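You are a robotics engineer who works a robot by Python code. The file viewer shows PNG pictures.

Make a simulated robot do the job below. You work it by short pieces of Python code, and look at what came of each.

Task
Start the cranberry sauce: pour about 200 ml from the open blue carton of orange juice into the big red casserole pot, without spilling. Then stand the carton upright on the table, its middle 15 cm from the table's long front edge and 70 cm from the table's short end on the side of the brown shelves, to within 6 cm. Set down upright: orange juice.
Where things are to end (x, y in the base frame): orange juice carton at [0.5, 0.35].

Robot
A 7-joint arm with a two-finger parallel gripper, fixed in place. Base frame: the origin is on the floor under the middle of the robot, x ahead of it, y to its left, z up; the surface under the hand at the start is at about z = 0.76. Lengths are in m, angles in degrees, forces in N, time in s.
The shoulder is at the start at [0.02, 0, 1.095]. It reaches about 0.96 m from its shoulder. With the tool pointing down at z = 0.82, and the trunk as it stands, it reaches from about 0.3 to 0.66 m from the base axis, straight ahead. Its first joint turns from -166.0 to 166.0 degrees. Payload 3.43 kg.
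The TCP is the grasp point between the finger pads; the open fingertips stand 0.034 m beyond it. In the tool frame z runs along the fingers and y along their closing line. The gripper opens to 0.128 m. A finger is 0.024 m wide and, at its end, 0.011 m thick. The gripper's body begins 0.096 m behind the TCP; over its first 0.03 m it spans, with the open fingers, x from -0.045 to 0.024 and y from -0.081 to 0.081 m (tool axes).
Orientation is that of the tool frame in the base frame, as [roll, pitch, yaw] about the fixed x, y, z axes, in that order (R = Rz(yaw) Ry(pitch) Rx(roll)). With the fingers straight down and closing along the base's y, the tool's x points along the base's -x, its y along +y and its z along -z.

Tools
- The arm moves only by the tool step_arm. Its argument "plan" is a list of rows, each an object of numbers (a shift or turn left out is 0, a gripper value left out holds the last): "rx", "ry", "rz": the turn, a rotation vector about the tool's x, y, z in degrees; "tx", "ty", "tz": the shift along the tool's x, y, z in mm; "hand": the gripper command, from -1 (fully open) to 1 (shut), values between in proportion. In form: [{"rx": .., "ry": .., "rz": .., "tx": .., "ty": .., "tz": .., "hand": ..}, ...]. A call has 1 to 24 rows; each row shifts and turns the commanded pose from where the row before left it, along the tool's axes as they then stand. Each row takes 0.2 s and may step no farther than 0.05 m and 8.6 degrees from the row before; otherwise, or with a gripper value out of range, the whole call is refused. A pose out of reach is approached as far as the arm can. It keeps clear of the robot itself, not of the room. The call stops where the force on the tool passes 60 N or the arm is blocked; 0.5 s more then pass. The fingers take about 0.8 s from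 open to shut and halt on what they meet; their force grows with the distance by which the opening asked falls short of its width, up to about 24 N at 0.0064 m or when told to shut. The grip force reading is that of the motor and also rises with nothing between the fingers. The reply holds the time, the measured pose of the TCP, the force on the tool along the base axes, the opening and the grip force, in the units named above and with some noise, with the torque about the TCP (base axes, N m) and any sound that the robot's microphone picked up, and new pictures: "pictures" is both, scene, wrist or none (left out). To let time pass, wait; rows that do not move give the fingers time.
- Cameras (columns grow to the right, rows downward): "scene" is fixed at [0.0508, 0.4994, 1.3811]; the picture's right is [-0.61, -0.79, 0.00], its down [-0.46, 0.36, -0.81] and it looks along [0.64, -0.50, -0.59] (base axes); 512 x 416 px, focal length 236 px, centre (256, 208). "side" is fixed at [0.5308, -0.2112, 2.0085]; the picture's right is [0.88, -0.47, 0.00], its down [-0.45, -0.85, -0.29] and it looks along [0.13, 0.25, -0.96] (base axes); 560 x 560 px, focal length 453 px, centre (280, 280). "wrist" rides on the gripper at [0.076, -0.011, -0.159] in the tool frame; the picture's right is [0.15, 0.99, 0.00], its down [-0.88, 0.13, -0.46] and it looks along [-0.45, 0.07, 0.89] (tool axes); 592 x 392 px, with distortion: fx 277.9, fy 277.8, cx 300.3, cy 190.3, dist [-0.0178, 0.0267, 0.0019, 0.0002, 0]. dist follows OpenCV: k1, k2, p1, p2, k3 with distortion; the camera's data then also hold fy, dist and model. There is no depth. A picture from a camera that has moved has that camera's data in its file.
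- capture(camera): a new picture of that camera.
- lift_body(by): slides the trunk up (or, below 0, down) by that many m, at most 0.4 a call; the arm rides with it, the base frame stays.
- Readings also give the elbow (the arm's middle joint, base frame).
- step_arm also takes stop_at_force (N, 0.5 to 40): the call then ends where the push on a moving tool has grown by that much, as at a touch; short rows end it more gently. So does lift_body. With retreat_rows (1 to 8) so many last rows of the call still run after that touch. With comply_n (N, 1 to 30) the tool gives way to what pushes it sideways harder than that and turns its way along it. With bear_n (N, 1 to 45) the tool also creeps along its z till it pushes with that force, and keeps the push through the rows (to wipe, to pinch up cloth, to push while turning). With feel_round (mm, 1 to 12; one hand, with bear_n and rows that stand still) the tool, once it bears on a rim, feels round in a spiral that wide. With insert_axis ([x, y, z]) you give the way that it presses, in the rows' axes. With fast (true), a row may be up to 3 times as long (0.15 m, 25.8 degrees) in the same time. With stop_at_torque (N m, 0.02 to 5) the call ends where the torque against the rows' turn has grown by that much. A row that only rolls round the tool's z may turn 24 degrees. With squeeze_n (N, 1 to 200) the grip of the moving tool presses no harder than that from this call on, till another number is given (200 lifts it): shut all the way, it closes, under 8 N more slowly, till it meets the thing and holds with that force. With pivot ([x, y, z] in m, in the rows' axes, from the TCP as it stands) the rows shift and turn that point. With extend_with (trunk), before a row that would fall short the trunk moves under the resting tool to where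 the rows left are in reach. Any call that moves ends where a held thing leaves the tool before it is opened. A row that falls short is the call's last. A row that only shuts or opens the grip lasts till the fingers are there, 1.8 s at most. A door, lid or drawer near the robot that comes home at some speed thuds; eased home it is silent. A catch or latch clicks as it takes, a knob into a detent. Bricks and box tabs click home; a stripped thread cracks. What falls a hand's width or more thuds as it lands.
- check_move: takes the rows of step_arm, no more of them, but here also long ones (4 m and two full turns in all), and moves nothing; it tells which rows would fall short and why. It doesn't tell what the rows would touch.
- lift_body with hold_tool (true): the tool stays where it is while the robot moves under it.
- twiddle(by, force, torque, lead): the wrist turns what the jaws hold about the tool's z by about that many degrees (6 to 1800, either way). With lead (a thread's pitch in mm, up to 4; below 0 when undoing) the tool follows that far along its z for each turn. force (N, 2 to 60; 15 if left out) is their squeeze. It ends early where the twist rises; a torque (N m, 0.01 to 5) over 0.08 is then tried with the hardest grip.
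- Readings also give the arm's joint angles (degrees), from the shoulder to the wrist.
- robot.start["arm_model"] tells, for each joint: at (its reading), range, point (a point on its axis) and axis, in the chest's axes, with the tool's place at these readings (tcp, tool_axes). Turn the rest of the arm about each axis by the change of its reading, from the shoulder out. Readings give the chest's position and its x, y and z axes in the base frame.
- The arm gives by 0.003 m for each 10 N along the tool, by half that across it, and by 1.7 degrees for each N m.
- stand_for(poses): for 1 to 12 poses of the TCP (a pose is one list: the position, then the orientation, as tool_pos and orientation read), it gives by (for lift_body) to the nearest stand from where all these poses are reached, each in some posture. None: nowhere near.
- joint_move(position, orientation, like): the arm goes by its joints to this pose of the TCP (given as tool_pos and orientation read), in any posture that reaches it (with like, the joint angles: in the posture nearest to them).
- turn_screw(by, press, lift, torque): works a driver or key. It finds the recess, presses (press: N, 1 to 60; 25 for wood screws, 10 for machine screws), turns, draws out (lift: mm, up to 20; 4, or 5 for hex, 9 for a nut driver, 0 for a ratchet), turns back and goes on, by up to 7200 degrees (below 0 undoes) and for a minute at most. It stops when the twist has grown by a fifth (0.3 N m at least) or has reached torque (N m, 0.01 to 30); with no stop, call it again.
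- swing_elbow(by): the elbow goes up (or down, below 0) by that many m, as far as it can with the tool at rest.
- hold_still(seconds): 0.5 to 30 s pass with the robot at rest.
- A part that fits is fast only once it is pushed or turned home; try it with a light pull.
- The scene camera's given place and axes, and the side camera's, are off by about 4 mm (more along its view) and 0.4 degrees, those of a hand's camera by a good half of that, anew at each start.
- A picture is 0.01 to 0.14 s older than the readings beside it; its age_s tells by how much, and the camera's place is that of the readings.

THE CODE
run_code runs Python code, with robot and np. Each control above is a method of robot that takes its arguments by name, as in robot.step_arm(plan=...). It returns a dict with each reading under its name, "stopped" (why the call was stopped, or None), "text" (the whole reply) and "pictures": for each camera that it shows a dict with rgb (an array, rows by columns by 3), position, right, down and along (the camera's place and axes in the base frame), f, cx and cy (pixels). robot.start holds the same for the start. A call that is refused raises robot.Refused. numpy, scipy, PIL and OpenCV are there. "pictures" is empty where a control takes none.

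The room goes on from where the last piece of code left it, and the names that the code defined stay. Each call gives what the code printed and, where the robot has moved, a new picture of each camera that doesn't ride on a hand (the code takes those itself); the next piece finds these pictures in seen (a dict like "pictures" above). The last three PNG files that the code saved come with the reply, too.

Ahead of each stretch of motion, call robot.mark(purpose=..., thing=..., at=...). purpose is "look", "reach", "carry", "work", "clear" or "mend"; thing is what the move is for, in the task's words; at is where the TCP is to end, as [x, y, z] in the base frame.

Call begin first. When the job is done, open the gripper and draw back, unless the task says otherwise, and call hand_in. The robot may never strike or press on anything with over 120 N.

Request:
begin()

```text
The code runs in /workdir/runs/start0.
clock: 0.0
tool_pos: [0.5109, 0.0341, 1.136]
orientation: [-180.0, -0.1, 179.9]
force: [0.2, 0.0, 0.6]
wrist_torque: [-0.02, 0.01, -0.01]
grip_width: 0.1281
grasp_force: 0.1
joint angles: [3.4, 17.7, 9.5, 85.0, -3.0, 77.5, 6.4]
elbow: [0.165, -0.0051, 1.4251]
trunk travel left (down, up): [-0.159, 0.166]
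chest position: [0.0016, -0.0005, 1.0945]
chest axes: [[1.0, 0.0, 0.0], [0.0, 1.0, 0.0], [0.0, 0.0, 1.0]]
at 0 s; pictures: scene, side
```

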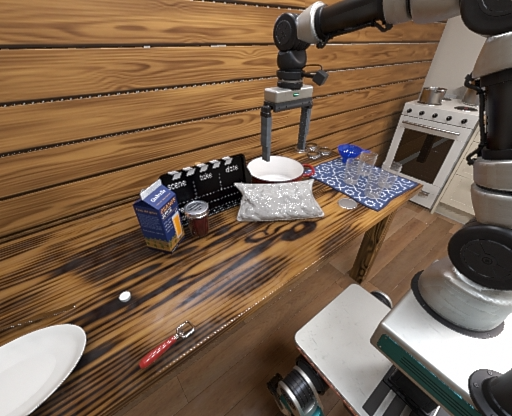

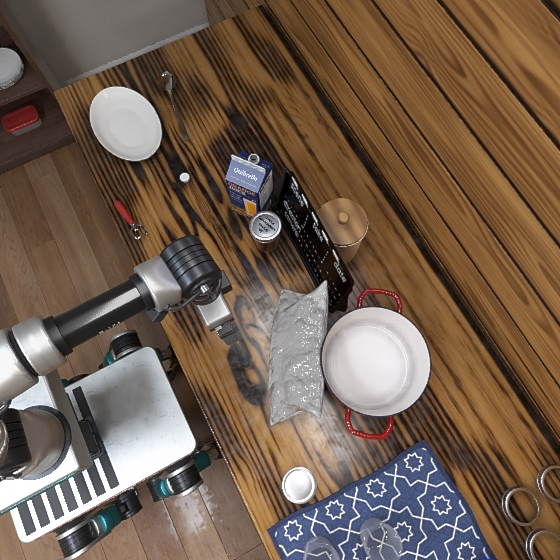

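```python
from PIL import Image
import json
print(robot.start.keys())
print(robot.start['text'])
print(robot.start['arm_model'])
caps={}
for c in ['scene','side','wrist']:
    r=robot.capture(camera=c)
    p=r['pictures'][c]
    caps[c]=p
    print(c,{k:v for k,v in p.items() if k!='rgb'})
def save(p,name,box=None,s=2):
    im=Image.fromarray(p['rgb'] if isinstance(p,dict) else p)
    if box: im=im.crop(box)
    im=im.resize((int(im.width*s),int(im.height*s)),Image.BICUBIC)
    im.save(name)
save(caps['wrist'],'w.png',s=2)
save(caps['scene'],'sc.png',(110,150,250,270),8)
save(caps['side'],'si.png',(200,130,320,260),8)
```

```text
dict_keys(['stopped', 'text', 'clock', 'tool_pos', 'orientation', 'force', 'wrist_torque', 'grip_width', 'grasp_force', 'joint angles', 'elbow', 'trunk travel left (down, up)', 'chest position', 'chest axes', 'pictures', 'arm_model'])
clock: 0.0
tool_pos: [0.5109, 0.0341, 1.136]
orientation: [-180.0, -0.1, 179.9]
force: [0.2, 0.0, 0.6]
wrist_torque: [-0.02, 0.01, -0.01]
grip_width: 0.1281
grasp_force: 0.1
joint angles: [3.4, 17.7, 9.5, 85.0, -3.0, 77.5, 6.4]
elbow: [0.165, -0.0051, 1.4251]
trunk travel left (down, up): [-0.159, 0.166]
chest position: [0.0016, -0.0005, 1.0945]
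chest axes: [[1.0, 0.0, 0.0], [0.0, 1.0, 0.0], [0.0, 0.0, 1.0]]
{'at': [3.36, 17.74, 9.52, 85.04, -2.96, 77.46, 6.36], 'range': [[-164.0, 164.0], [-84.0, 118.0], [-147.0, 147.0], [2.0, 147.0], [-164.0, 164.0], [-115.0, 115.0], [-172.0, 172.0]], 'point': [[0.02, 0.0, -0.15], [0.02, 0.0, 0.0], [0.0529, -0.0019, 0.1029], [0.1636, -0.0025, 0.3321], [0.2802, 0.0087, 0.3428], [0.5111, 0.0344, 0.2912], [0.5111, 0.0344, 0.2212]], 'axis': [[0.0, 0.0, -1.0], [0.0586, 0.9983, 0.0], [0.3042, -0.0178, 0.9524], [-0.0994, 0.9938, 0.0504], [0.9701, 0.1081, -0.2171], [-0.1107, 0.9939, 0.0], [0.0, 0.0, -1.0]], 'slides': [False, False, False, False, False, False, False], 'tcp': [0.5111, 0.0344, 0.0402], 'tool_axes': [[-1.0, 0.0, 0.0], [0.0, 1.0, 0.0], [0.0, 0.0, -1.0]]}
scene {'position': array([0.0508, 0.4994, 1.3811]), 'right': array([-0.6127, -0.7903,  0.    ]), 'down': array([-0.4628,  0.3588, -0.8106]), 'along': array([ 0.6406, -0.4967, -0.5856]), 'f': 235.8, 'cx': 256.0, 'cy': 208.0, 'age_s': 0.111}
side {'position': array([ 0.5308, -0.2112,  2.0085]), 'right': array([ 0.8822, -0.4708,  0.    ]), 'down': array([-0.4511, -0.8453, -0.2863]), 'along': array([ 0.1348,  0.2526, -0.9581]), 'f': 452.8, 'cx': 280.0, 'cy': 280.0, 'age_s': 0.101}
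wrist {'position': array([0.4346, 0.0235, 1.2945]), 'right': array([-1.465e-01,  9.892e-01,  1.000e-04]), 'down': array([0.8811, 0.1304, 0.4547]), 'along': array([ 0.4497,  0.0668, -0.8907]), 'f': 277.9, 'cx': 300.3, 'cy': 190.3, 'fy': 277.8, 'dist': array([-0.0178,  0.0267,  0.0019,  0.0002,  0.    ]), 'model': 'radial', 'age_s': 0.015}
at 0 s; pictures: w.png, sc.png, si.png
```

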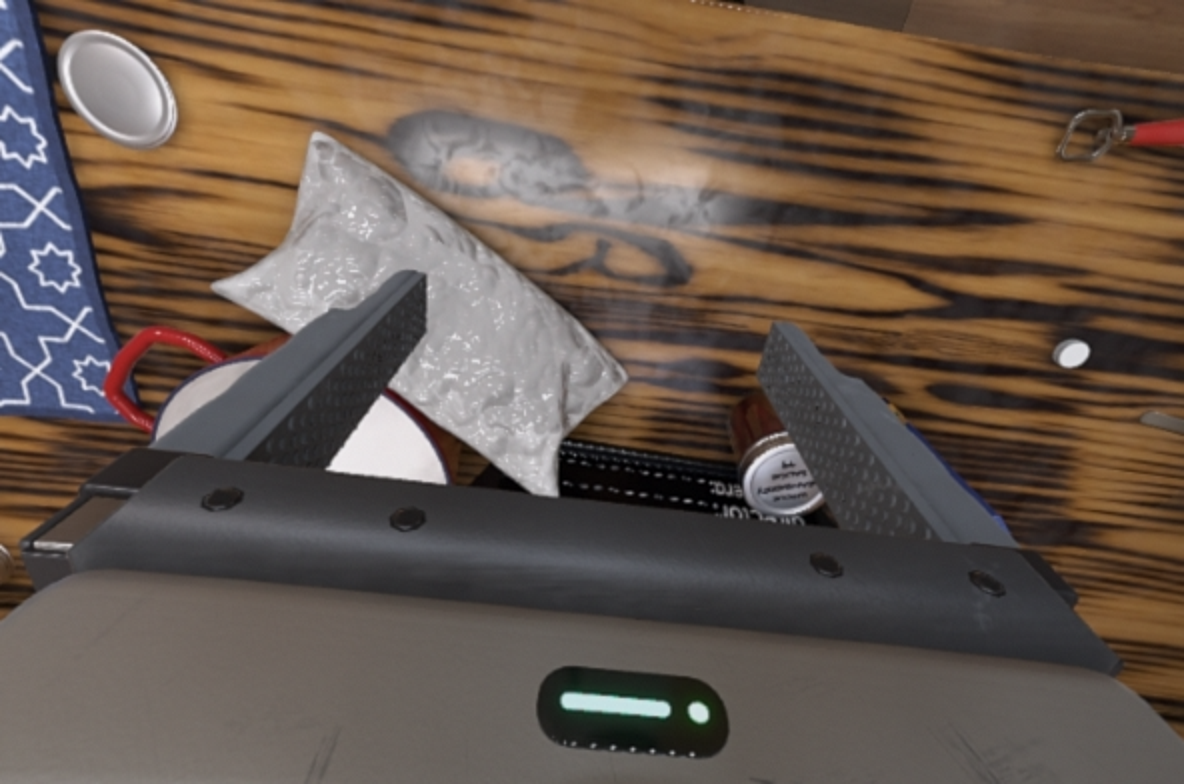

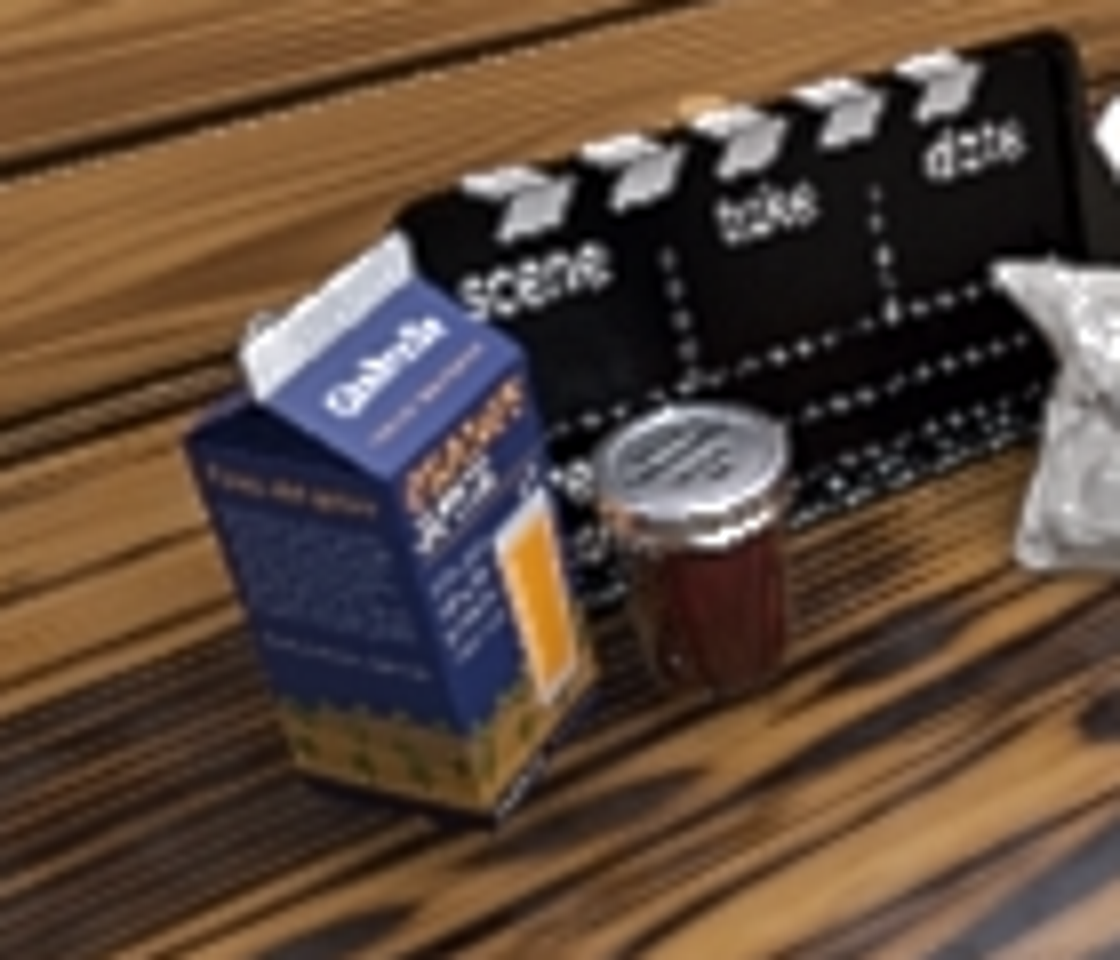

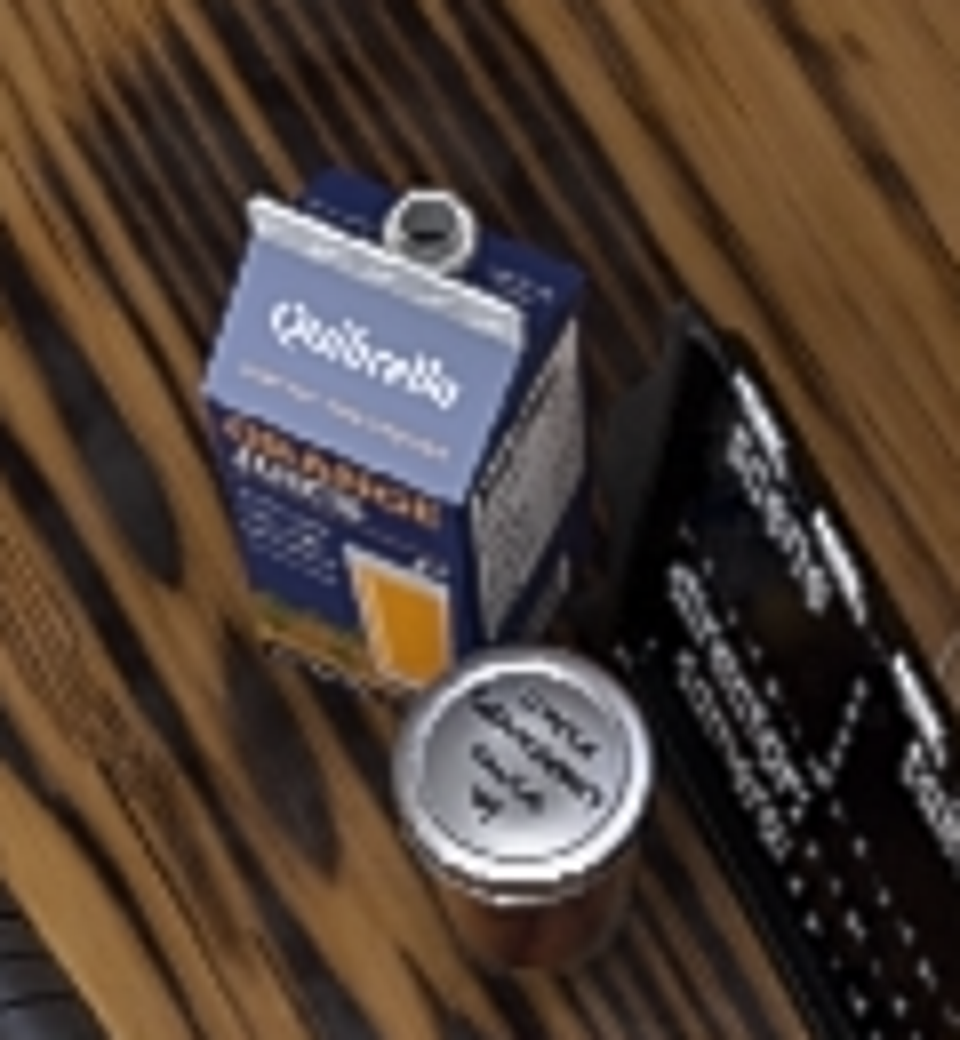

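```python
import cv2
from scipy.spatial.transform import Rotation as Rot
from scipy.optimize import least_squares
np.set_printoptions(precision=4,suppress=True,linewidth=150)
def camR(p): return np.array([p['right'],p['down'],p['along']],float)
def Kof(p): return np.array([[p['f'],0,p['cx']],[0,p.get('fy',p['f']),p['cy']],[0,0,1.]])
def ray(p,uv):
    if 'dist' in p and p['dist'] is not None:
        n=cv2.undistortPoints(np.array([[uv]],float),Kof(p),np.array(p['dist'],float))[0,0]
    else: n=np.array([(uv[0]-p['cx'])/p['f'],(uv[1]-p['cy'])/p['f']])
    d=camR(p).T@np.array([n[0],n[1],1.]); return np.array(p['position'],float),d/np.linalg.norm(d)
def onz(p,uv,z):
    o,d=ray(p,uv); return o+d*(z-o[2])/d[2]
def proj(p,X):
    X=np.atleast_2d(np.array(X,float)); c=(X-p['position'])@camR(p).T
    D=np.array(p['dist'],float) if 'dist' in p else np.zeros(5)
    return cv2.projectPoints(c,np.zeros(3),np.zeros(3),Kof(p),D)[0][:,0]
def tri(*obs):
    A=np.zeros((3,3));b=np.zeros(3)
    rs=[ray(p,uv) for p,uv in obs]
    for o,d in rs:
        M=np.eye(3)-np.outer(d,d);A+=M;b+=M@o
    X=np.linalg.solve(A,b)
    return X,[round(float(np.linalg.norm(np.cross(X-o,d))),4) for o,d in rs]
SC,SI,W0=caps['scene'],caps['side'],caps['wrist']
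sc=lambda u,v:(110+u/8,150+v/8)
si=lambda u,v:(200+u/8,130+v/8)
pts={'fin top L':((243,350),(252,198)),'fin top R':((400,230),(522,313)),'eave front L':((388,487),(203,390)),'eave front R':((526,356),(463,502)),'eave back L':((186,438),(325,168)),'bottom front L':((493,822),(258,645)),'jar lid':((692,462),(525,765))}
for k,(a,b) in pts.items(): print(k,*tri((SC,sc(*a)),(SI,si(*b))))
save(SI,'si.png',(260,270,460,460),5)
save(SC,'sc.png',(220,135,340,235),8)
save(SI,'si2.png',None,2)
```

```text
fin top L [0.7211 0.4054 1.0066] [0.0043, 0.0043]
fin top R [0.777  0.3282 1.0067] [0.0035, 0.0035]
eave front L [0.6846 0.3791 0.9542] [0.0026, 0.0026]
eave front R [0.7403 0.3022 0.9551] [0.0019, 0.0019]
eave back L [0.7555 0.4313 0.9598] [0.0029, 0.0029]
bottom front L [0.6831 0.3766 0.7717] [0.004, 0.004]
jar lid [0.7295 0.2425 0.8798] [0.0032, 0.0032]
at 0 s; pictures: si.png, sc.png, si2.png
```

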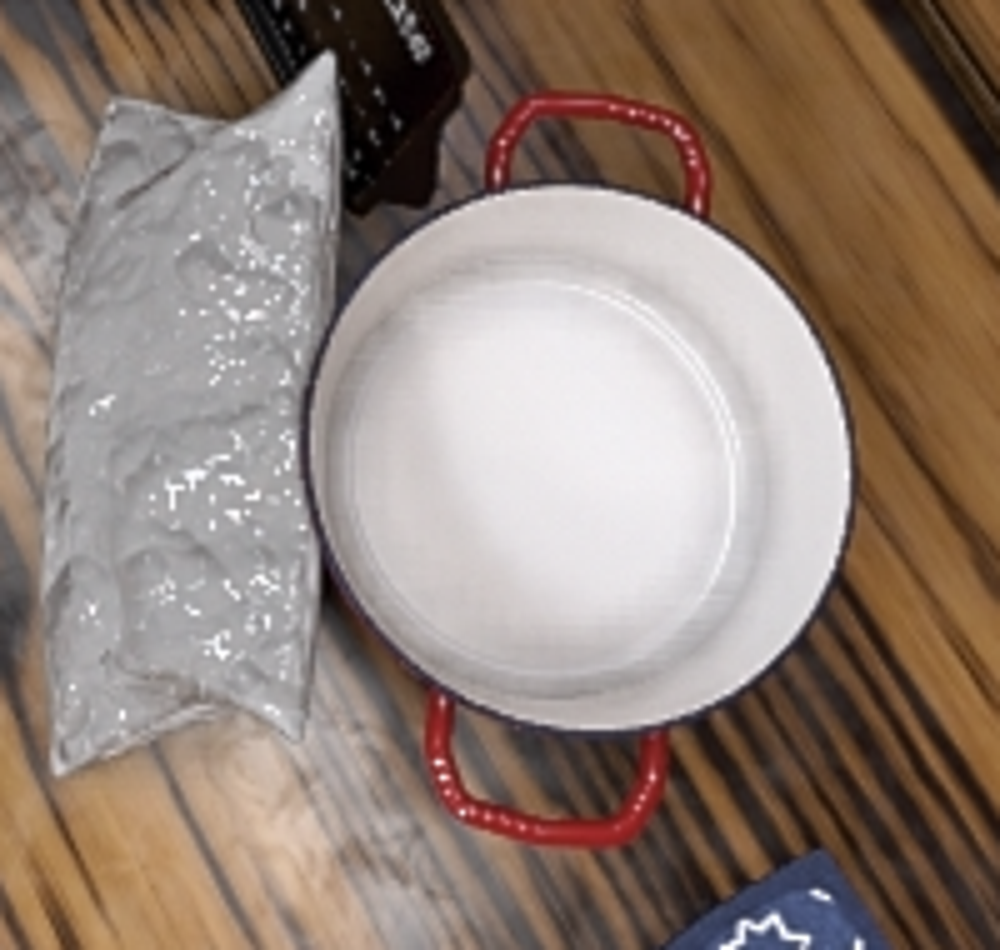

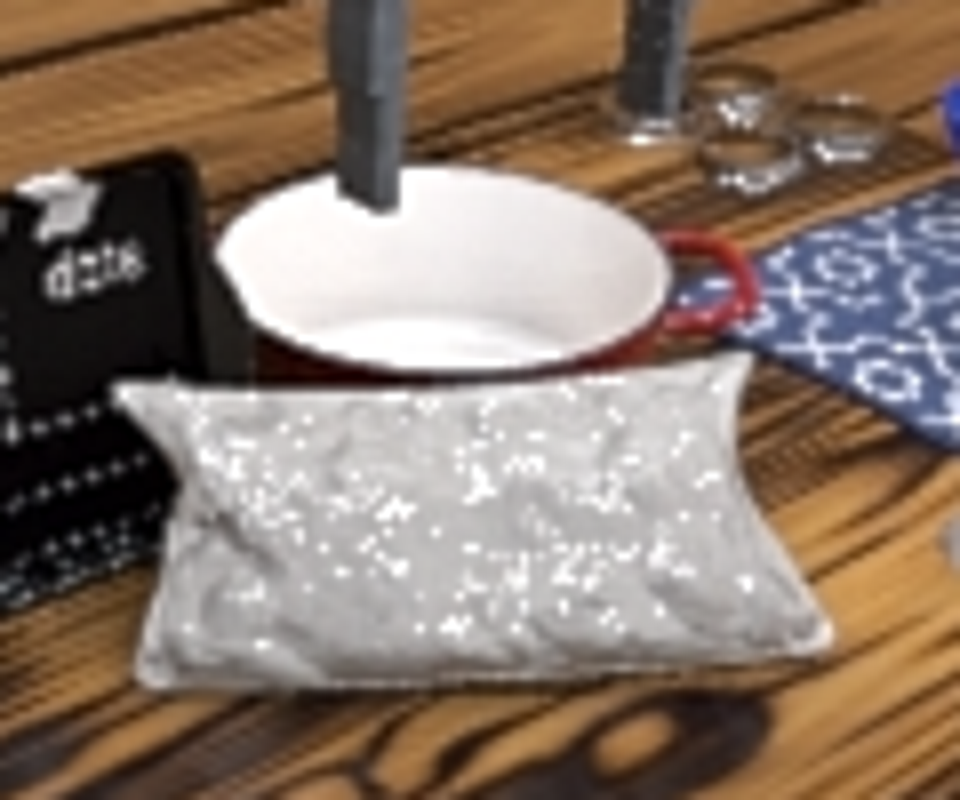

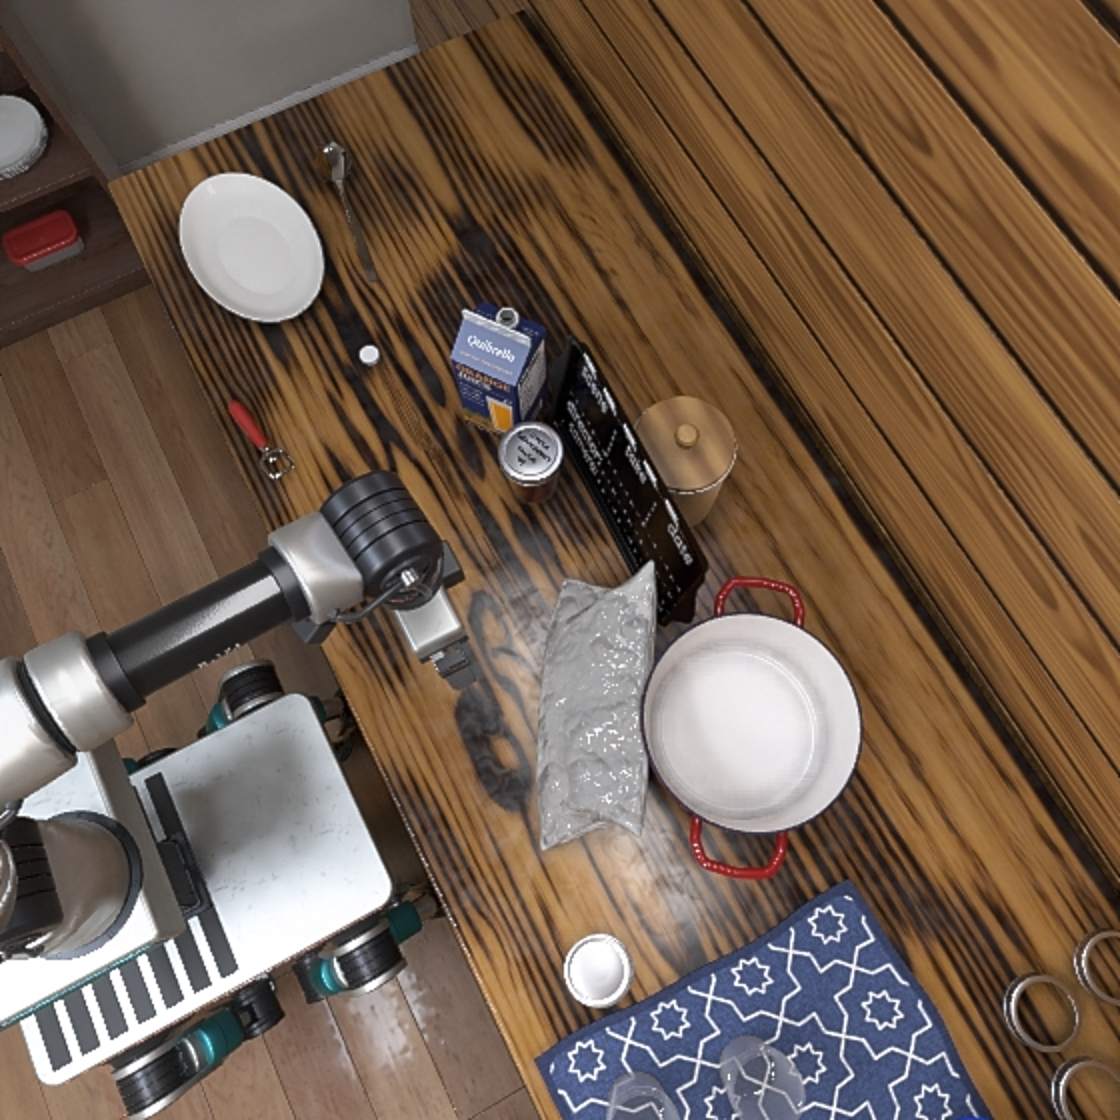

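```python
si5=lambda u,v:(260+u/5,270+v/5)
sc8=lambda u,v:(220+u/8,135+v/8)
rimSI=[si5(*q) for q in [(570,182),(700,213),(800,305),(854,470),(800,622),(690,718),(590,733),(440,685),(340,578),(304,440),(345,305),(450,208)]]
rimSC=[sc8(*q) for q in [(217,255),(250,207),(300,182),(440,165),(550,180),(630,213),(673,268),(640,325),(560,362),(460,374),(350,361),(260,322)]]
def res(x):
    out=[]
    for p,L in ((SI,rimSI),(SC,rimSC)):
        for uv in L:
            P=onz(p,uv,x[2]); out.append(np.hypot(P[0]-x[0],P[1]-x[1])-x[3])
    return out
s=least_squares(res,[0.8,-0.2,0.88,0.13]);print('pot',s.x,np.round(s.fun,4))
w2=lambda u,v:(u/2,v/2)
print('pillow TL',*tri((SC,sc8(112,388)),(SI,si5(330,52))))
print('pillow TR',*tri((SC,sc8(752,355)),(SI,si5(302,740)),(W0,w2(213,287))))
print('pillow BL',*tri((SC,sc8(138,682)),(SI,si5(108,100)),(W0,w2(627,377))))
print('pillow BR',*tri((SC,sc8(832,645)),(SI,si5(55,775)),(W0,w2(316,132))))
print('board TL',*tri((SC,sc(400,212)),(SI,si(688,305))))
print('board TR',*tri((SC,sc(1065,35)),(SI,si5(468,62))))
print('cap',*tri((SC,(124.7,296)),(SI,(184.5,177.2)),(W0,w2(1072,353))))
print('lid',*tri((SC,(348,203.5)),(SI,(299,485)),(W0,w2(117,89))))
print('jar lid',*tri((SC,sc(692,462)),(SI,si(525,765)),(W0,w2(790,480))))
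for uv in [(55,90.5),(262,5),(214,432),(268,555),(135,258)]: print(uv,onz(SI,uv,0.76))
for z in (0.98,0.99,1.0): print('spout',onz(SI,si(430,228),z))
print('peeler',onz(SI,(140,235),0.77),onz(SI,(118,204),0.77))
print('plate',onz(SI,(126,124),0.78),onz(SI,(140,161),0.78),onz(SI,(162,135),0.78))
print('canister',onz(SI,(343,222),0.9))
print('spoon',onz(SI,(186,140),0.765))
```

```text
pot [ 0.8038 -0.2043  0.8794  0.136 ] [-0.0037 -0.0014 -0.0021 -0.0011 -0.0031  0.0021  0.0017  0.0014  0.0014  0.0006 -0.0027 -0.0034  0.0013  0.0029  0.0046  0.0016 -0.0001 -0.0013
 -0.0024 -0.0035  0.0007  0.0032  0.003   0.0004]
pillow TL [0.7987 0.0333 0.8753] [0.0042, 0.0042]
pillow TR [ 0.6127 -0.2601  0.8754] [0.0033, 0.0021, 0.0041]
pillow BL [0.6968 0.0909 0.7657] [0.0053, 0.0029, 0.0032]
pillow BR [ 0.4992 -0.2194  0.7651] [0.0036, 0.0022, 0.0027]
board TL [0.8289 0.3148 0.9889] [0.0029, 0.0029]
board TR [ 0.8239 -0.0294  0.9842] [0.0018, 0.0018]
cap [0.6024 0.5484 0.7658] [0.0078, 0.0025, 0.0059]
lid [ 0.4928 -0.3813  0.7626] [0.003, 0.0018, 0.0038]
jar lid [0.7268 0.2435 0.8787] [0.005, 0.0032, 0.0049]
(55, 90.5) [0.3598 1.0403 0.76  ]
(262, 5) [1.1257 1.0381 0.76  ]
(214, 432) [ 0.3588 -0.1668  0.76  ]
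(268, 555) [ 0.3515 -0.4851  0.76  ]
(135, 258) [0.3645 0.3765 0.76  ]
spout [0.7697 0.3802 0.98  ]
spout [0.7674 0.3744 0.99  ]
spout [0.7651 0.3687 1.    ]
peeler [0.4067 0.4312 0.77  ] [0.3877 0.5549 0.77  ]
plate [0.5168 0.795  0.78  ] [0.5038 0.652  0.78  ] [0.6008 0.7047 0.78  ]
canister [0.9101 0.1441 0.9   ]
spoon [0.6611 0.6635 0.765 ]
at 0 s; pictures: none, as the robot has not moved
```

```python
AM=robot.start['arm_model']
q0=np.array(AM['at']);PT=np.array(AM['point']);AX=np.array(AM['axis']);AX/=np.linalg.norm(AX,axis=1)[:,None];RNG=np.array(AM['range'])
def fk(q,chest=(0.0016,-0.0005,1.0945)):
    R=np.eye(3);t=np.zeros(3);J=[]
    for i in range(7):
        J.append(R@PT[i]+t+chest)
        Ri=Rot.from_rotvec(AX[i]*np.radians(q[i]-q0[i])).as_matrix()
        t=t+R@(PT[i]-Ri@PT[i]);R=R@Ri
    return R@np.array(AM['tcp'])+t+chest,R@np.array(AM['tool_axes']).T,np.array(J)
def Rtool(az,pitch):
    a,p=np.radians([az,pitch])
    z=np.array([np.cos(a)*np.cos(p),np.sin(a)*np.cos(p),-np.sin(p)]);y=np.array([-np.sin(a),np.cos(a),0])
    return np.column_stack([np.cross(y,z),y,z])
def rpy(R): return Rot.from_matrix(R).as_euler('xyz',degrees=True)
def Rof(o): return Rot.from_euler('xyz',o,degrees=True).as_matrix()
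from PIL import ImageDraw
def overlay(p,segs,name,box=None,s=4,col=(0,255,0)):
    im=Image.fromarray(p['rgb'])
    if box is None: box=(0,0,im.width,im.height)
    im=im.crop(box);im=im.resize((int(im.width*s),int(im.height*s)),Image.BICUBIC);d=ImageDraw.Draw(im)
    for a,b in segs:
        uv=(proj(p,np.linspace(a,b,6))-box[:2])*s
        d.line([tuple(x) for x in uv],fill=col,width=1)
    im.save(name)
def boxsegs(lo,hi,P,R):
    import itertools
    c=[np.array(x) for x in itertools.product(*zip(lo,hi))]
    return [(P+R@a,P+R@b) for i,a in enumerate(c) for b in c[i+1:] if np.sum(a!=b)==1]
P0=np.array(robot.start['tool_pos']);R0=Rof(robot.start['orientation'])
segs=boxsegs([-.045,-.081,-.126],[.024,.081,-.096],P0,R0)+boxsegs([-.012,.064,-.096],[.012,.075,.034],P0,R0)+boxsegs([-.012,-.075,-.096],[.012,-.064,.034],P0,R0)+boxsegs([.074,-.013,-.161],[.078,-.009,-.157],P0,R0)
overlay(SC,segs,'a.png',(240,0,360,175),6)
overlay(SI,segs,'b.png',(120,220,260,360),7)
def carton_segs(P,R,w=0.095,he=0.195,hr=0.23,hf=0.247):
    a=w/2
    S=boxsegs([-a,-a,0],[a,a,he],P,R)
    f=lambda *x:P+R@np.array(x)
    for v in(-a,a): S+=[(f(-a,v,he),f(0,v,hr)),(f(a,v,he),f(0,v,hr)),(f(0,v,hr),f(0,v,hf))]
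    S+=[(f(0,-a,hr),f(0,a,hr)),(f(0,-a,hf),f(0,a,hf))]
    return S
Rz=lambda a:Rot.from_euler('z',a,degrees=True).as_matrix()
# fit of carton
def cpts(x):
    a=x[3]/2;he=x[4];hf=x[5]
    L={'fin top L':(0,a,hf),'fin top R':(0,-a,hf),'eave front L':(-a,a,he),'eave front R':(-a,-a,he),'eave back L':(a,a,he),'bottom front L':(-a,a,0)}
    return {k:np.array([x[0],x[1],0.76])+Rz(x[2])@np.array(v) for k,v in L.items()}
for use in ([0],[1],[0,1]):
    def res(x):
        C=cpts(x);o=[]
        for k,(a,b) in pts.items():
            if 0 in use:o+=list(proj(SC,C[k])[0]-sc(*a))
            if 1 in use:o+=list(proj(SI,C[k])[0]-si(*b))
        return o
    s=least_squares(res,[0.748,0.367,36,0.095,0.195,0.247]);print(use,s.x,np.round(s.fun,1))
overlay(SI,carton_segs(np.array([s.x[0],s.x[1],0.76]),Rz(s.x[2])),'c.png',(200,130,320,260),8)
```

```text
Traceback (most recent call last):
  File "code4", line 54, in <module>
    s=least_squares(res,[0.748,0.367,36,0.095,0.195,0.247]);print(use,s.x,np.round(s.fun,1))
  File "code4", line 51, in res
    if 0 in use:o+=list(proj(SC,C[k])[0]-sc(*a))
                                ~^^^
KeyError: 'jar lid'
at 0 s; pictures: a.png, b.png
```

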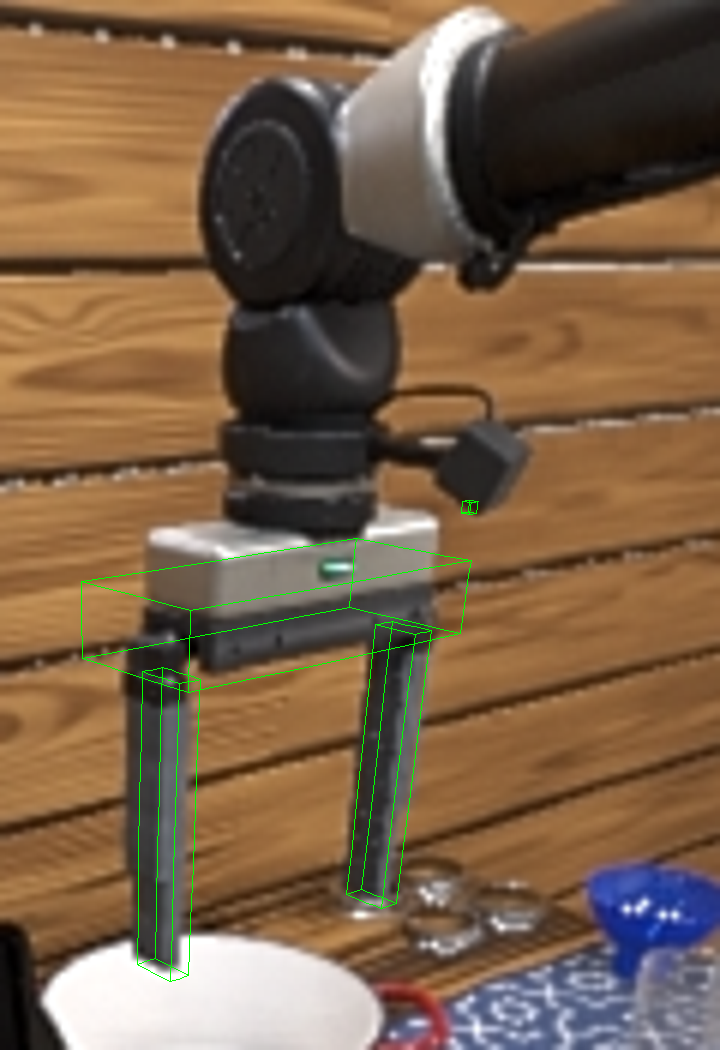

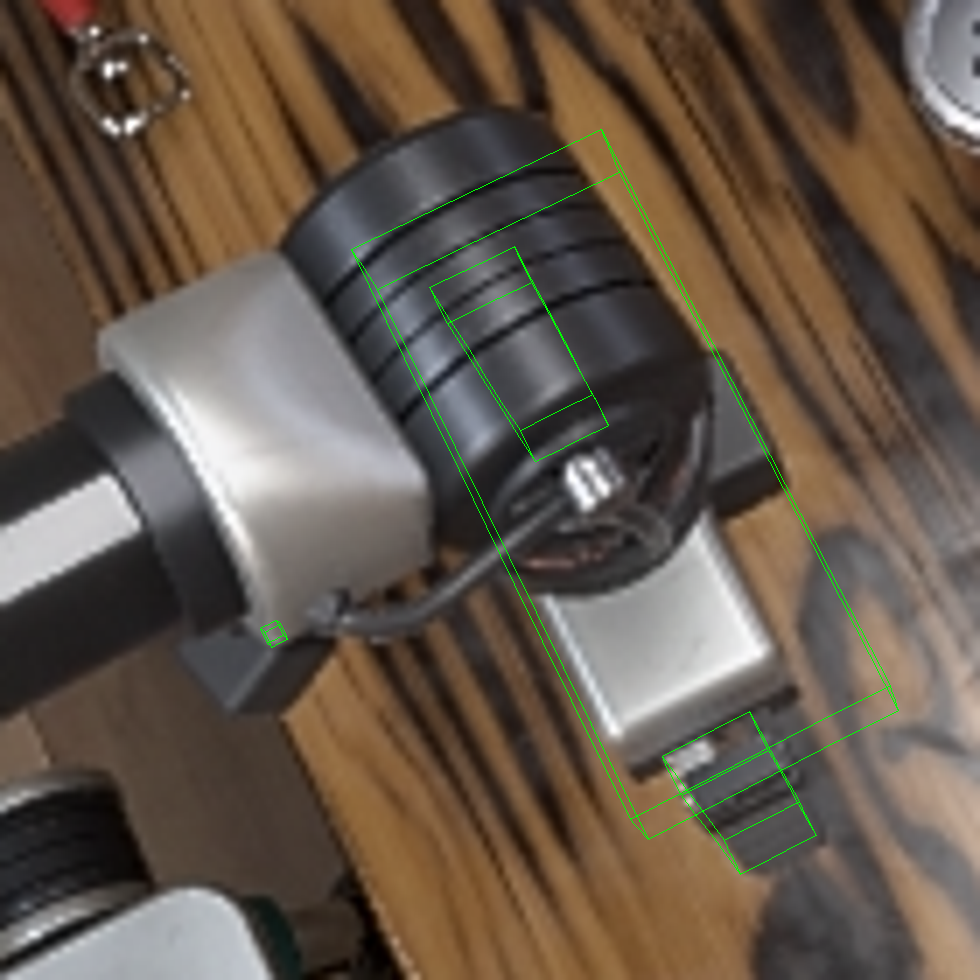

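```python
pts.pop('jar lid')
for use in ([0],[1],[0,1]):
    def res(x):
        C=cpts(x);o=[]
        for k,(a,b) in pts.items():
            if 0 in use:o+=list(proj(SC,C[k])[0]-sc(*a))
            if 1 in use:o+=list(proj(SI,C[k])[0]-si(*b))
        return o
    s=least_squares(res,[0.748,0.367,36,0.095,0.195,0.247]);print(use,s.x,np.round(s.fun,1))
overlay(SI,carton_segs(np.array([s.x[0],s.x[1],0.76]),Rz(s.x[2])),'c.png',(200,130,320,260),8)
CP=np.array([s.x[0],s.x[1],0.76]);CAZ=s.x[2]
def rows_from(poses,P,R,hands=None):
    rows=[]
    for i,(Pn,Rn) in enumerate(poses):
        t=R.T@(Pn-P)*1000;r=Rot.from_matrix(R.T@Rn).as_rotvec(degrees=True)
        row=dict(zip(['tx','ty','tz','rx','ry','rz'],map(float,[*t,*r])))
        if hands is not None: row['hand']=float(hands[i])
        rows.append(row);P,R=Pn,Rn
    return rows
Rg=Rtool(CAZ,15);Pg=CP+[0,0,0.129]
Ppre=Pg-0.14*Rg[:,2]
POT=np.array([0.8038,-0.2043,0.88])
azp=np.degrees(np.arctan2(POT[1],POT[0]-0.02))
def pourpose(th,lip,az,p=15,hg=0.129):
    Rc=Rz(az)@Rot.from_euler('y',th,degrees=True).as_matrix()
    return lip+Rc@(np.array([0,0,hg])-[0.04,0,0.217]),Rtool(az,p+th)
lip=POT-0.065*Rz(azp)[:,0]+[0,0,0.06]
poses=[(Ppre,Rg),(Pg,Rg),(Pg+[0,0,0.15],Rg),(np.array([0.6,0,1.05]),Rtool(0,15)),pourpose(60,lip+[0,0,.03],azp),pourpose(75,lip,azp),pourpose(90,lip,azp),(np.array([0.6,0,1.05]),Rtool(0,15)),(np.array([0.5,0.35,0.889]),Rtool(35,15))]
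print(robot.check_move(plan=rows_from(poses,P0,R0))['text'])
for P,R in poses: w=P-0.251*R[:,2];print(P,w,np.linalg.norm(w-[0.0216,0,1.0945]))
print(robot.stand_for(poses=[[*map(float,P),*map(float,rpy(R))] for P,R in poses]))
```

```text
[0] [ 0.766   0.3663 34.8442  0.0954  0.1876  0.2406] [ 0.3 -0.2  0.1  0.1  0.  -0.4  0.1  0.1 -0.3  0.4 -0.4  0.1]
[1] [ 0.749   0.3692 37.2482  0.0943  0.1893  0.2355] [-0.1  0.3 -0.3 -0.3 -0.2  0.5 -0.1  0.   0.4 -0.5  0.2 -0.1]
[0, 1] [ 0.7494  0.3673 36.0009  0.0933  0.1955  0.2455] [ 1.7  0.7  0.3 -1.6  0.8  0.9 -0.3 -1.6  1.3 -0.2  0.1 -0.7  0.7  0.2 -0.4 -0.6  0.7  1.   1.3 -1.2  1.5  2.6  0.7 -0.1]
would fall short: row 7 (row 7: the arm is stretched; short by 0.007 m and 4.0 degrees; another posture of the arm reaches the last pose; with extend_with the robot looks for a place from which the rows are in reach)
[0.64   0.2878 0.9252] [0.4438 0.1453 0.9902] 0.4585233672093349
[0.7494 0.3673 0.889 ] [0.5532 0.2248 0.954 ] 0.5940355711199006
[0.7494 0.3673 1.039 ] [0.5532 0.2248 1.104 ] 0.5772498019505647
[0.6  0.   1.05] [0.3576 0.     1.115 ] 0.3365752804244617
[ 0.6478 -0.1636  0.9606] [ 0.5849 -0.1473  1.2031] 0.5923052122796146
[ 0.6486 -0.1639  0.9559] [ 0.6486 -0.1639  1.2069] 0.6577539461532769
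[ 0.6557 -0.1657  0.98  ] [ 0.7186 -0.1821  1.2224] 0.7316774937354869
[0.6  0.   1.05] [0.3576 0.     1.115 ] 0.3365752804244617
[0.5   0.35  0.889] [0.3014 0.2109 0.954 ] 0.37753491290508995
{'stopped': None, 'text': 'by: None', 'by': None, 'pictures': {}}
at 0 s; pictures: scene, side, c.png
```

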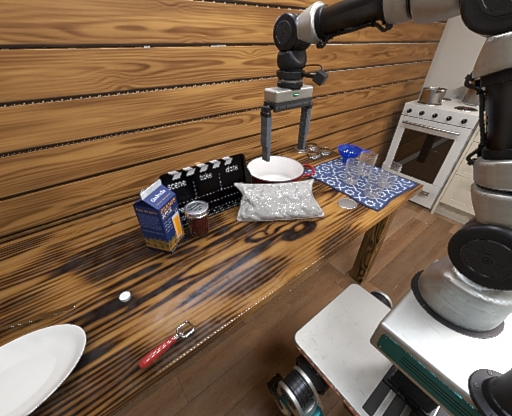

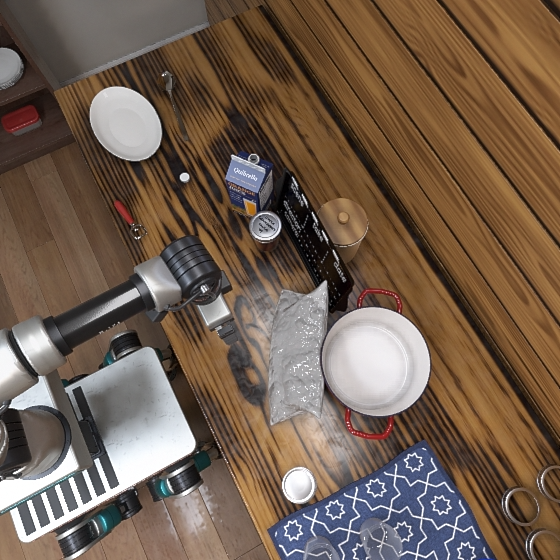

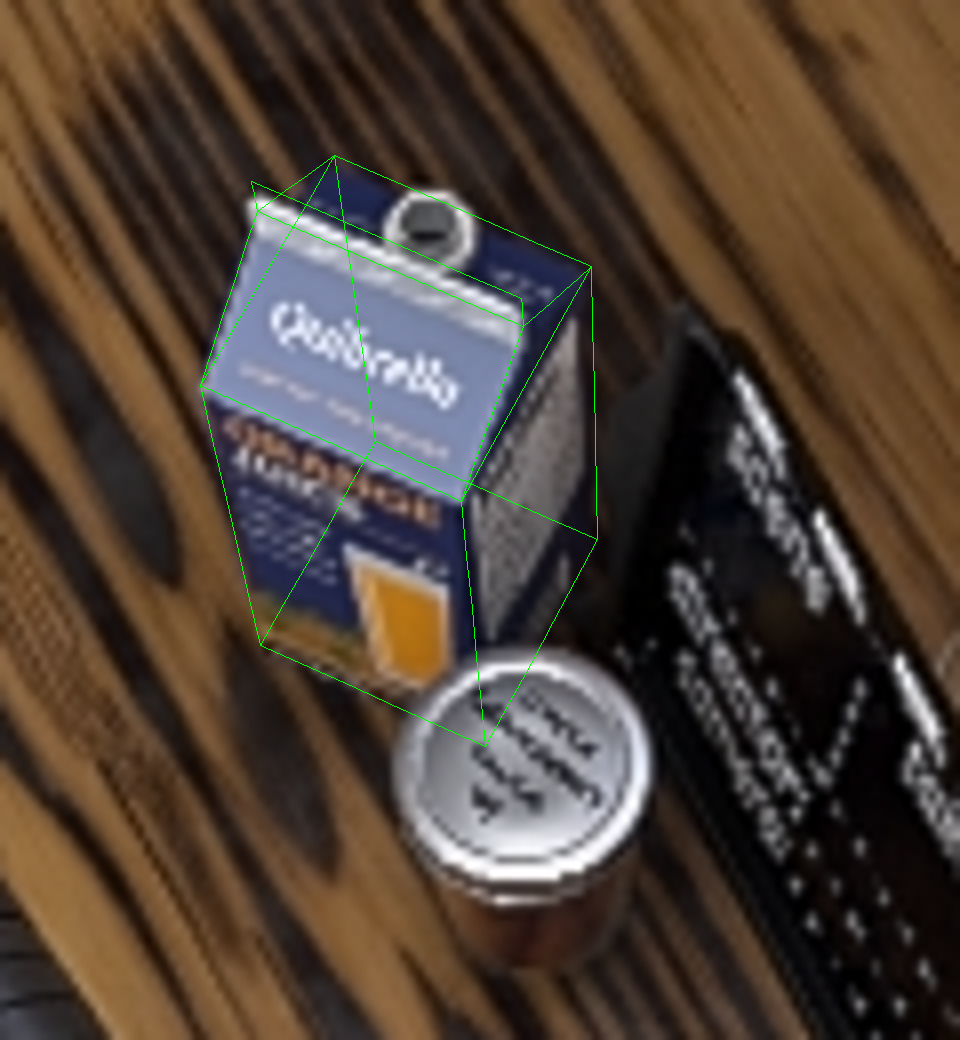

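```python
from scipy.spatial.transform import Slerp
def ease(n):
    t=np.arange(1,n+1)/n; return 0.5*(t*t*(3-2*t))+0.5*(0.5-0.5*np.cos(np.pi*t))
def interp(Pa,Ra,Pb,Rb,n):
    sl=Slerp([0,1],Rot.from_matrix([Ra,Rb]))
    return [(Pa+(Pb-Pa)*s,sl(min(s,1)).as_matrix()) for s in ease(n)]
CMD=[P0.copy(),R0.copy()]
def go(poses,hands=None,**kw):
    r=robot.step_arm(plan=rows_from(poses,CMD[0],CMD[1],hands),**kw)
    if r['stopped']: print('STOPPED',r['stopped']);CMD[:]=[np.array(r['tool_pos']),Rof(r['orientation'])]
    else: CMD[:]=[poses[-1][0].copy(),poses[-1][1].copy()]
    return r
b0=robot.hold_still(seconds=1.0);print(b0['text'])
Ppre=Pg-0.155*Rg[:,2]
robot.mark(purpose='reach',thing='orange juice carton',at=[float(v) for v in Pg])
n=16
r=go(interp(P0,R0,Ppre,Rg,n),hands=[-1]*8+[-0.75]*8,pictures='wrist')
print(r['text'],Ppre,rpy(Rg))
W1=robot.capture(camera='wrist')['pictures']['wrist']
overlay(W1,carton_segs(CP,Rz(CAZ)),'w.png',None,2.5)
```

```text
clock: 1.0
tool_pos: [0.5109, 0.0341, 1.136]
orientation: [-180.0, -0.1, 179.9]
force: [0.4, 0.7, -1.4]
mean force: [0.09, -0.37, 0.09]
wrist_torque: [-0.01, 0.01, 0.0]
grip_width: 0.1281
grasp_force: 0.0
joint angles: [3.4, 17.7, 9.5, 85.0, -3.0, 77.5, 6.4]
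elbow: [0.165, -0.0051, 1.4251]
trunk travel left (down, up): [-0.159, 0.166]
chest position: [0.0016, -0.0005, 1.0945]
chest axes: [[1.0, 0.0, 0.0], [0.0, 1.0, 0.0], [0.0, 0.0, 1.0]]
clock: 4.6
tool_pos: [0.6294, 0.2784, 0.9277]
orientation: [-179.6, 75.0, -143.4]
force: [-0.1, -0.8, -0.2]
wrist_torque: [0.05, 0.01, -0.01]
grip_width: 0.1121
grasp_force: 0.1
joint angles: [15.5, 57.2, 40.7, 114.2, -17.4, -47.4, -28.1]
elbow: [0.3317, -0.0607, 1.2674]
joints allow a turn about the tool's z of: [300.0, -280.0]
trunk travel left (down, up): [-0.159, 0.166]
chest position: [0.0016, -0.0005, 1.0945]
chest axes: [[1.0, 0.0, -0.0001], [0.0, 1.0, 0.0], [0.0001, 0.0, 1.0]] [0.6282 0.2793 0.9291] [-180.       75.     -143.9991]
at 5 s; pictures: scene, side, w.png
```

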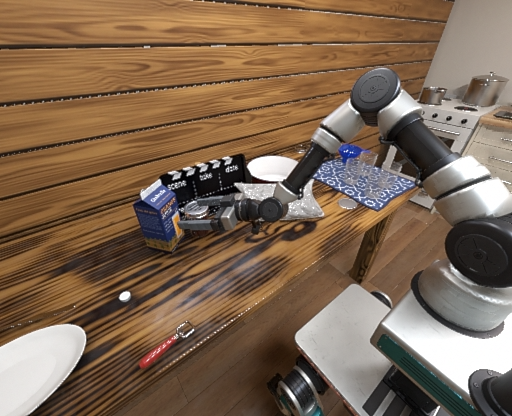

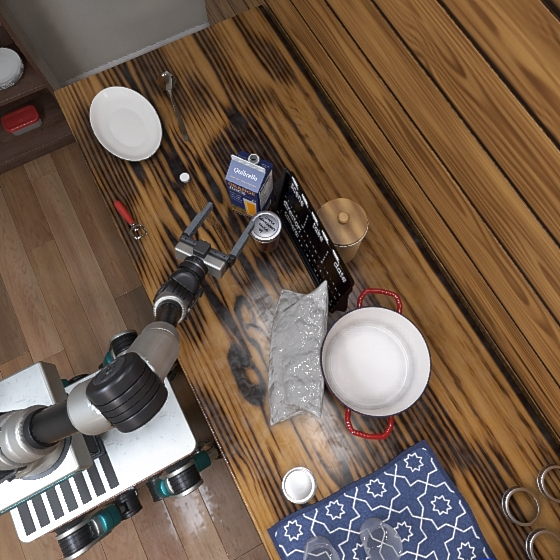

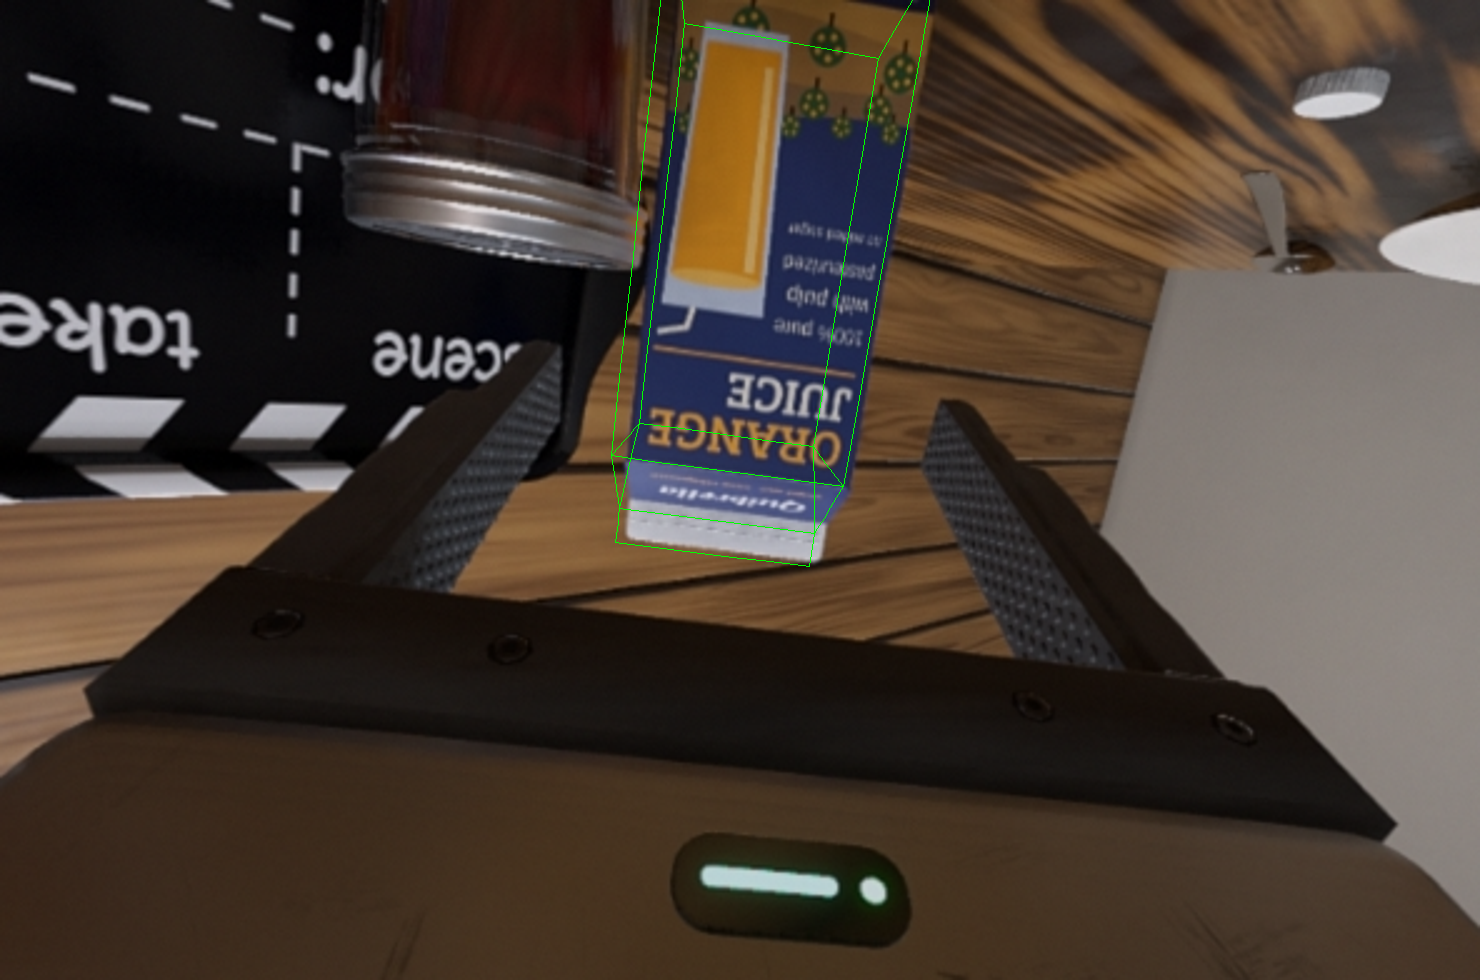

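```python
def avgcap(c,n=3):
    ps=[robot.capture(camera=c)['pictures'][c] for _ in range(n)]
    p=dict(ps[-1]);p['rgb']=np.mean([x['rgb'] for x in ps],axis=0).astype(np.uint8);return p
def gam(p,g=0.6):
    q=dict(p);q['rgb']=(255*(p['rgb']/255.)**g).astype(np.uint8);return q
W1=avgcap('wrist');SI1=avgcap('side');SC1=avgcap('scene')
b1=robot.hold_still(seconds=2.0);print(b1['text'])
Pm,Rm=np.array(b1['tool_pos']),Rof(b1['orientation'])
def finger_segs(P,R,w): return boxsegs([-.012,w/2,-.096],[.012,w/2+.011,.034],P,R)+boxsegs([-.012,-w/2-.011,-.096],[.012,-w/2,.034],P,R)
overlay(gam(W1),finger_segs(Pm,Rm,0.112),'w.png',(120,0,420,240),5)
overlay(gam(SI1),finger_segs(Pm,Rm,0.112),'b.png',(170,140,320,290),8)
```

```text
clock: 6.6
tool_pos: [0.6294, 0.2782, 0.9277]
orientation: [-179.6, 75.0, -143.6]
force: [0.2, -0.1, -0.9]
mean force: [0.03, 0.26, 0.2]
wrist_torque: [-0.02, -0.02, 0.03]
grip_width: 0.1121
grasp_force: 0.0
joint angles: [15.5, 57.2, 40.7, 114.2, -17.4, -47.4, -28.1]
elbow: [0.3317, -0.0607, 1.2674]
trunk travel left (down, up): [-0.159, 0.166]
chest position: [0.0016, -0.0005, 1.0945]
chest axes: [[1.0, 0.0, 0.0], [0.0, 1.0, 0.0], [0.0, 0.0, 1.0]]
at 7 s; pictures: scene, side, w.png, b.png
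```

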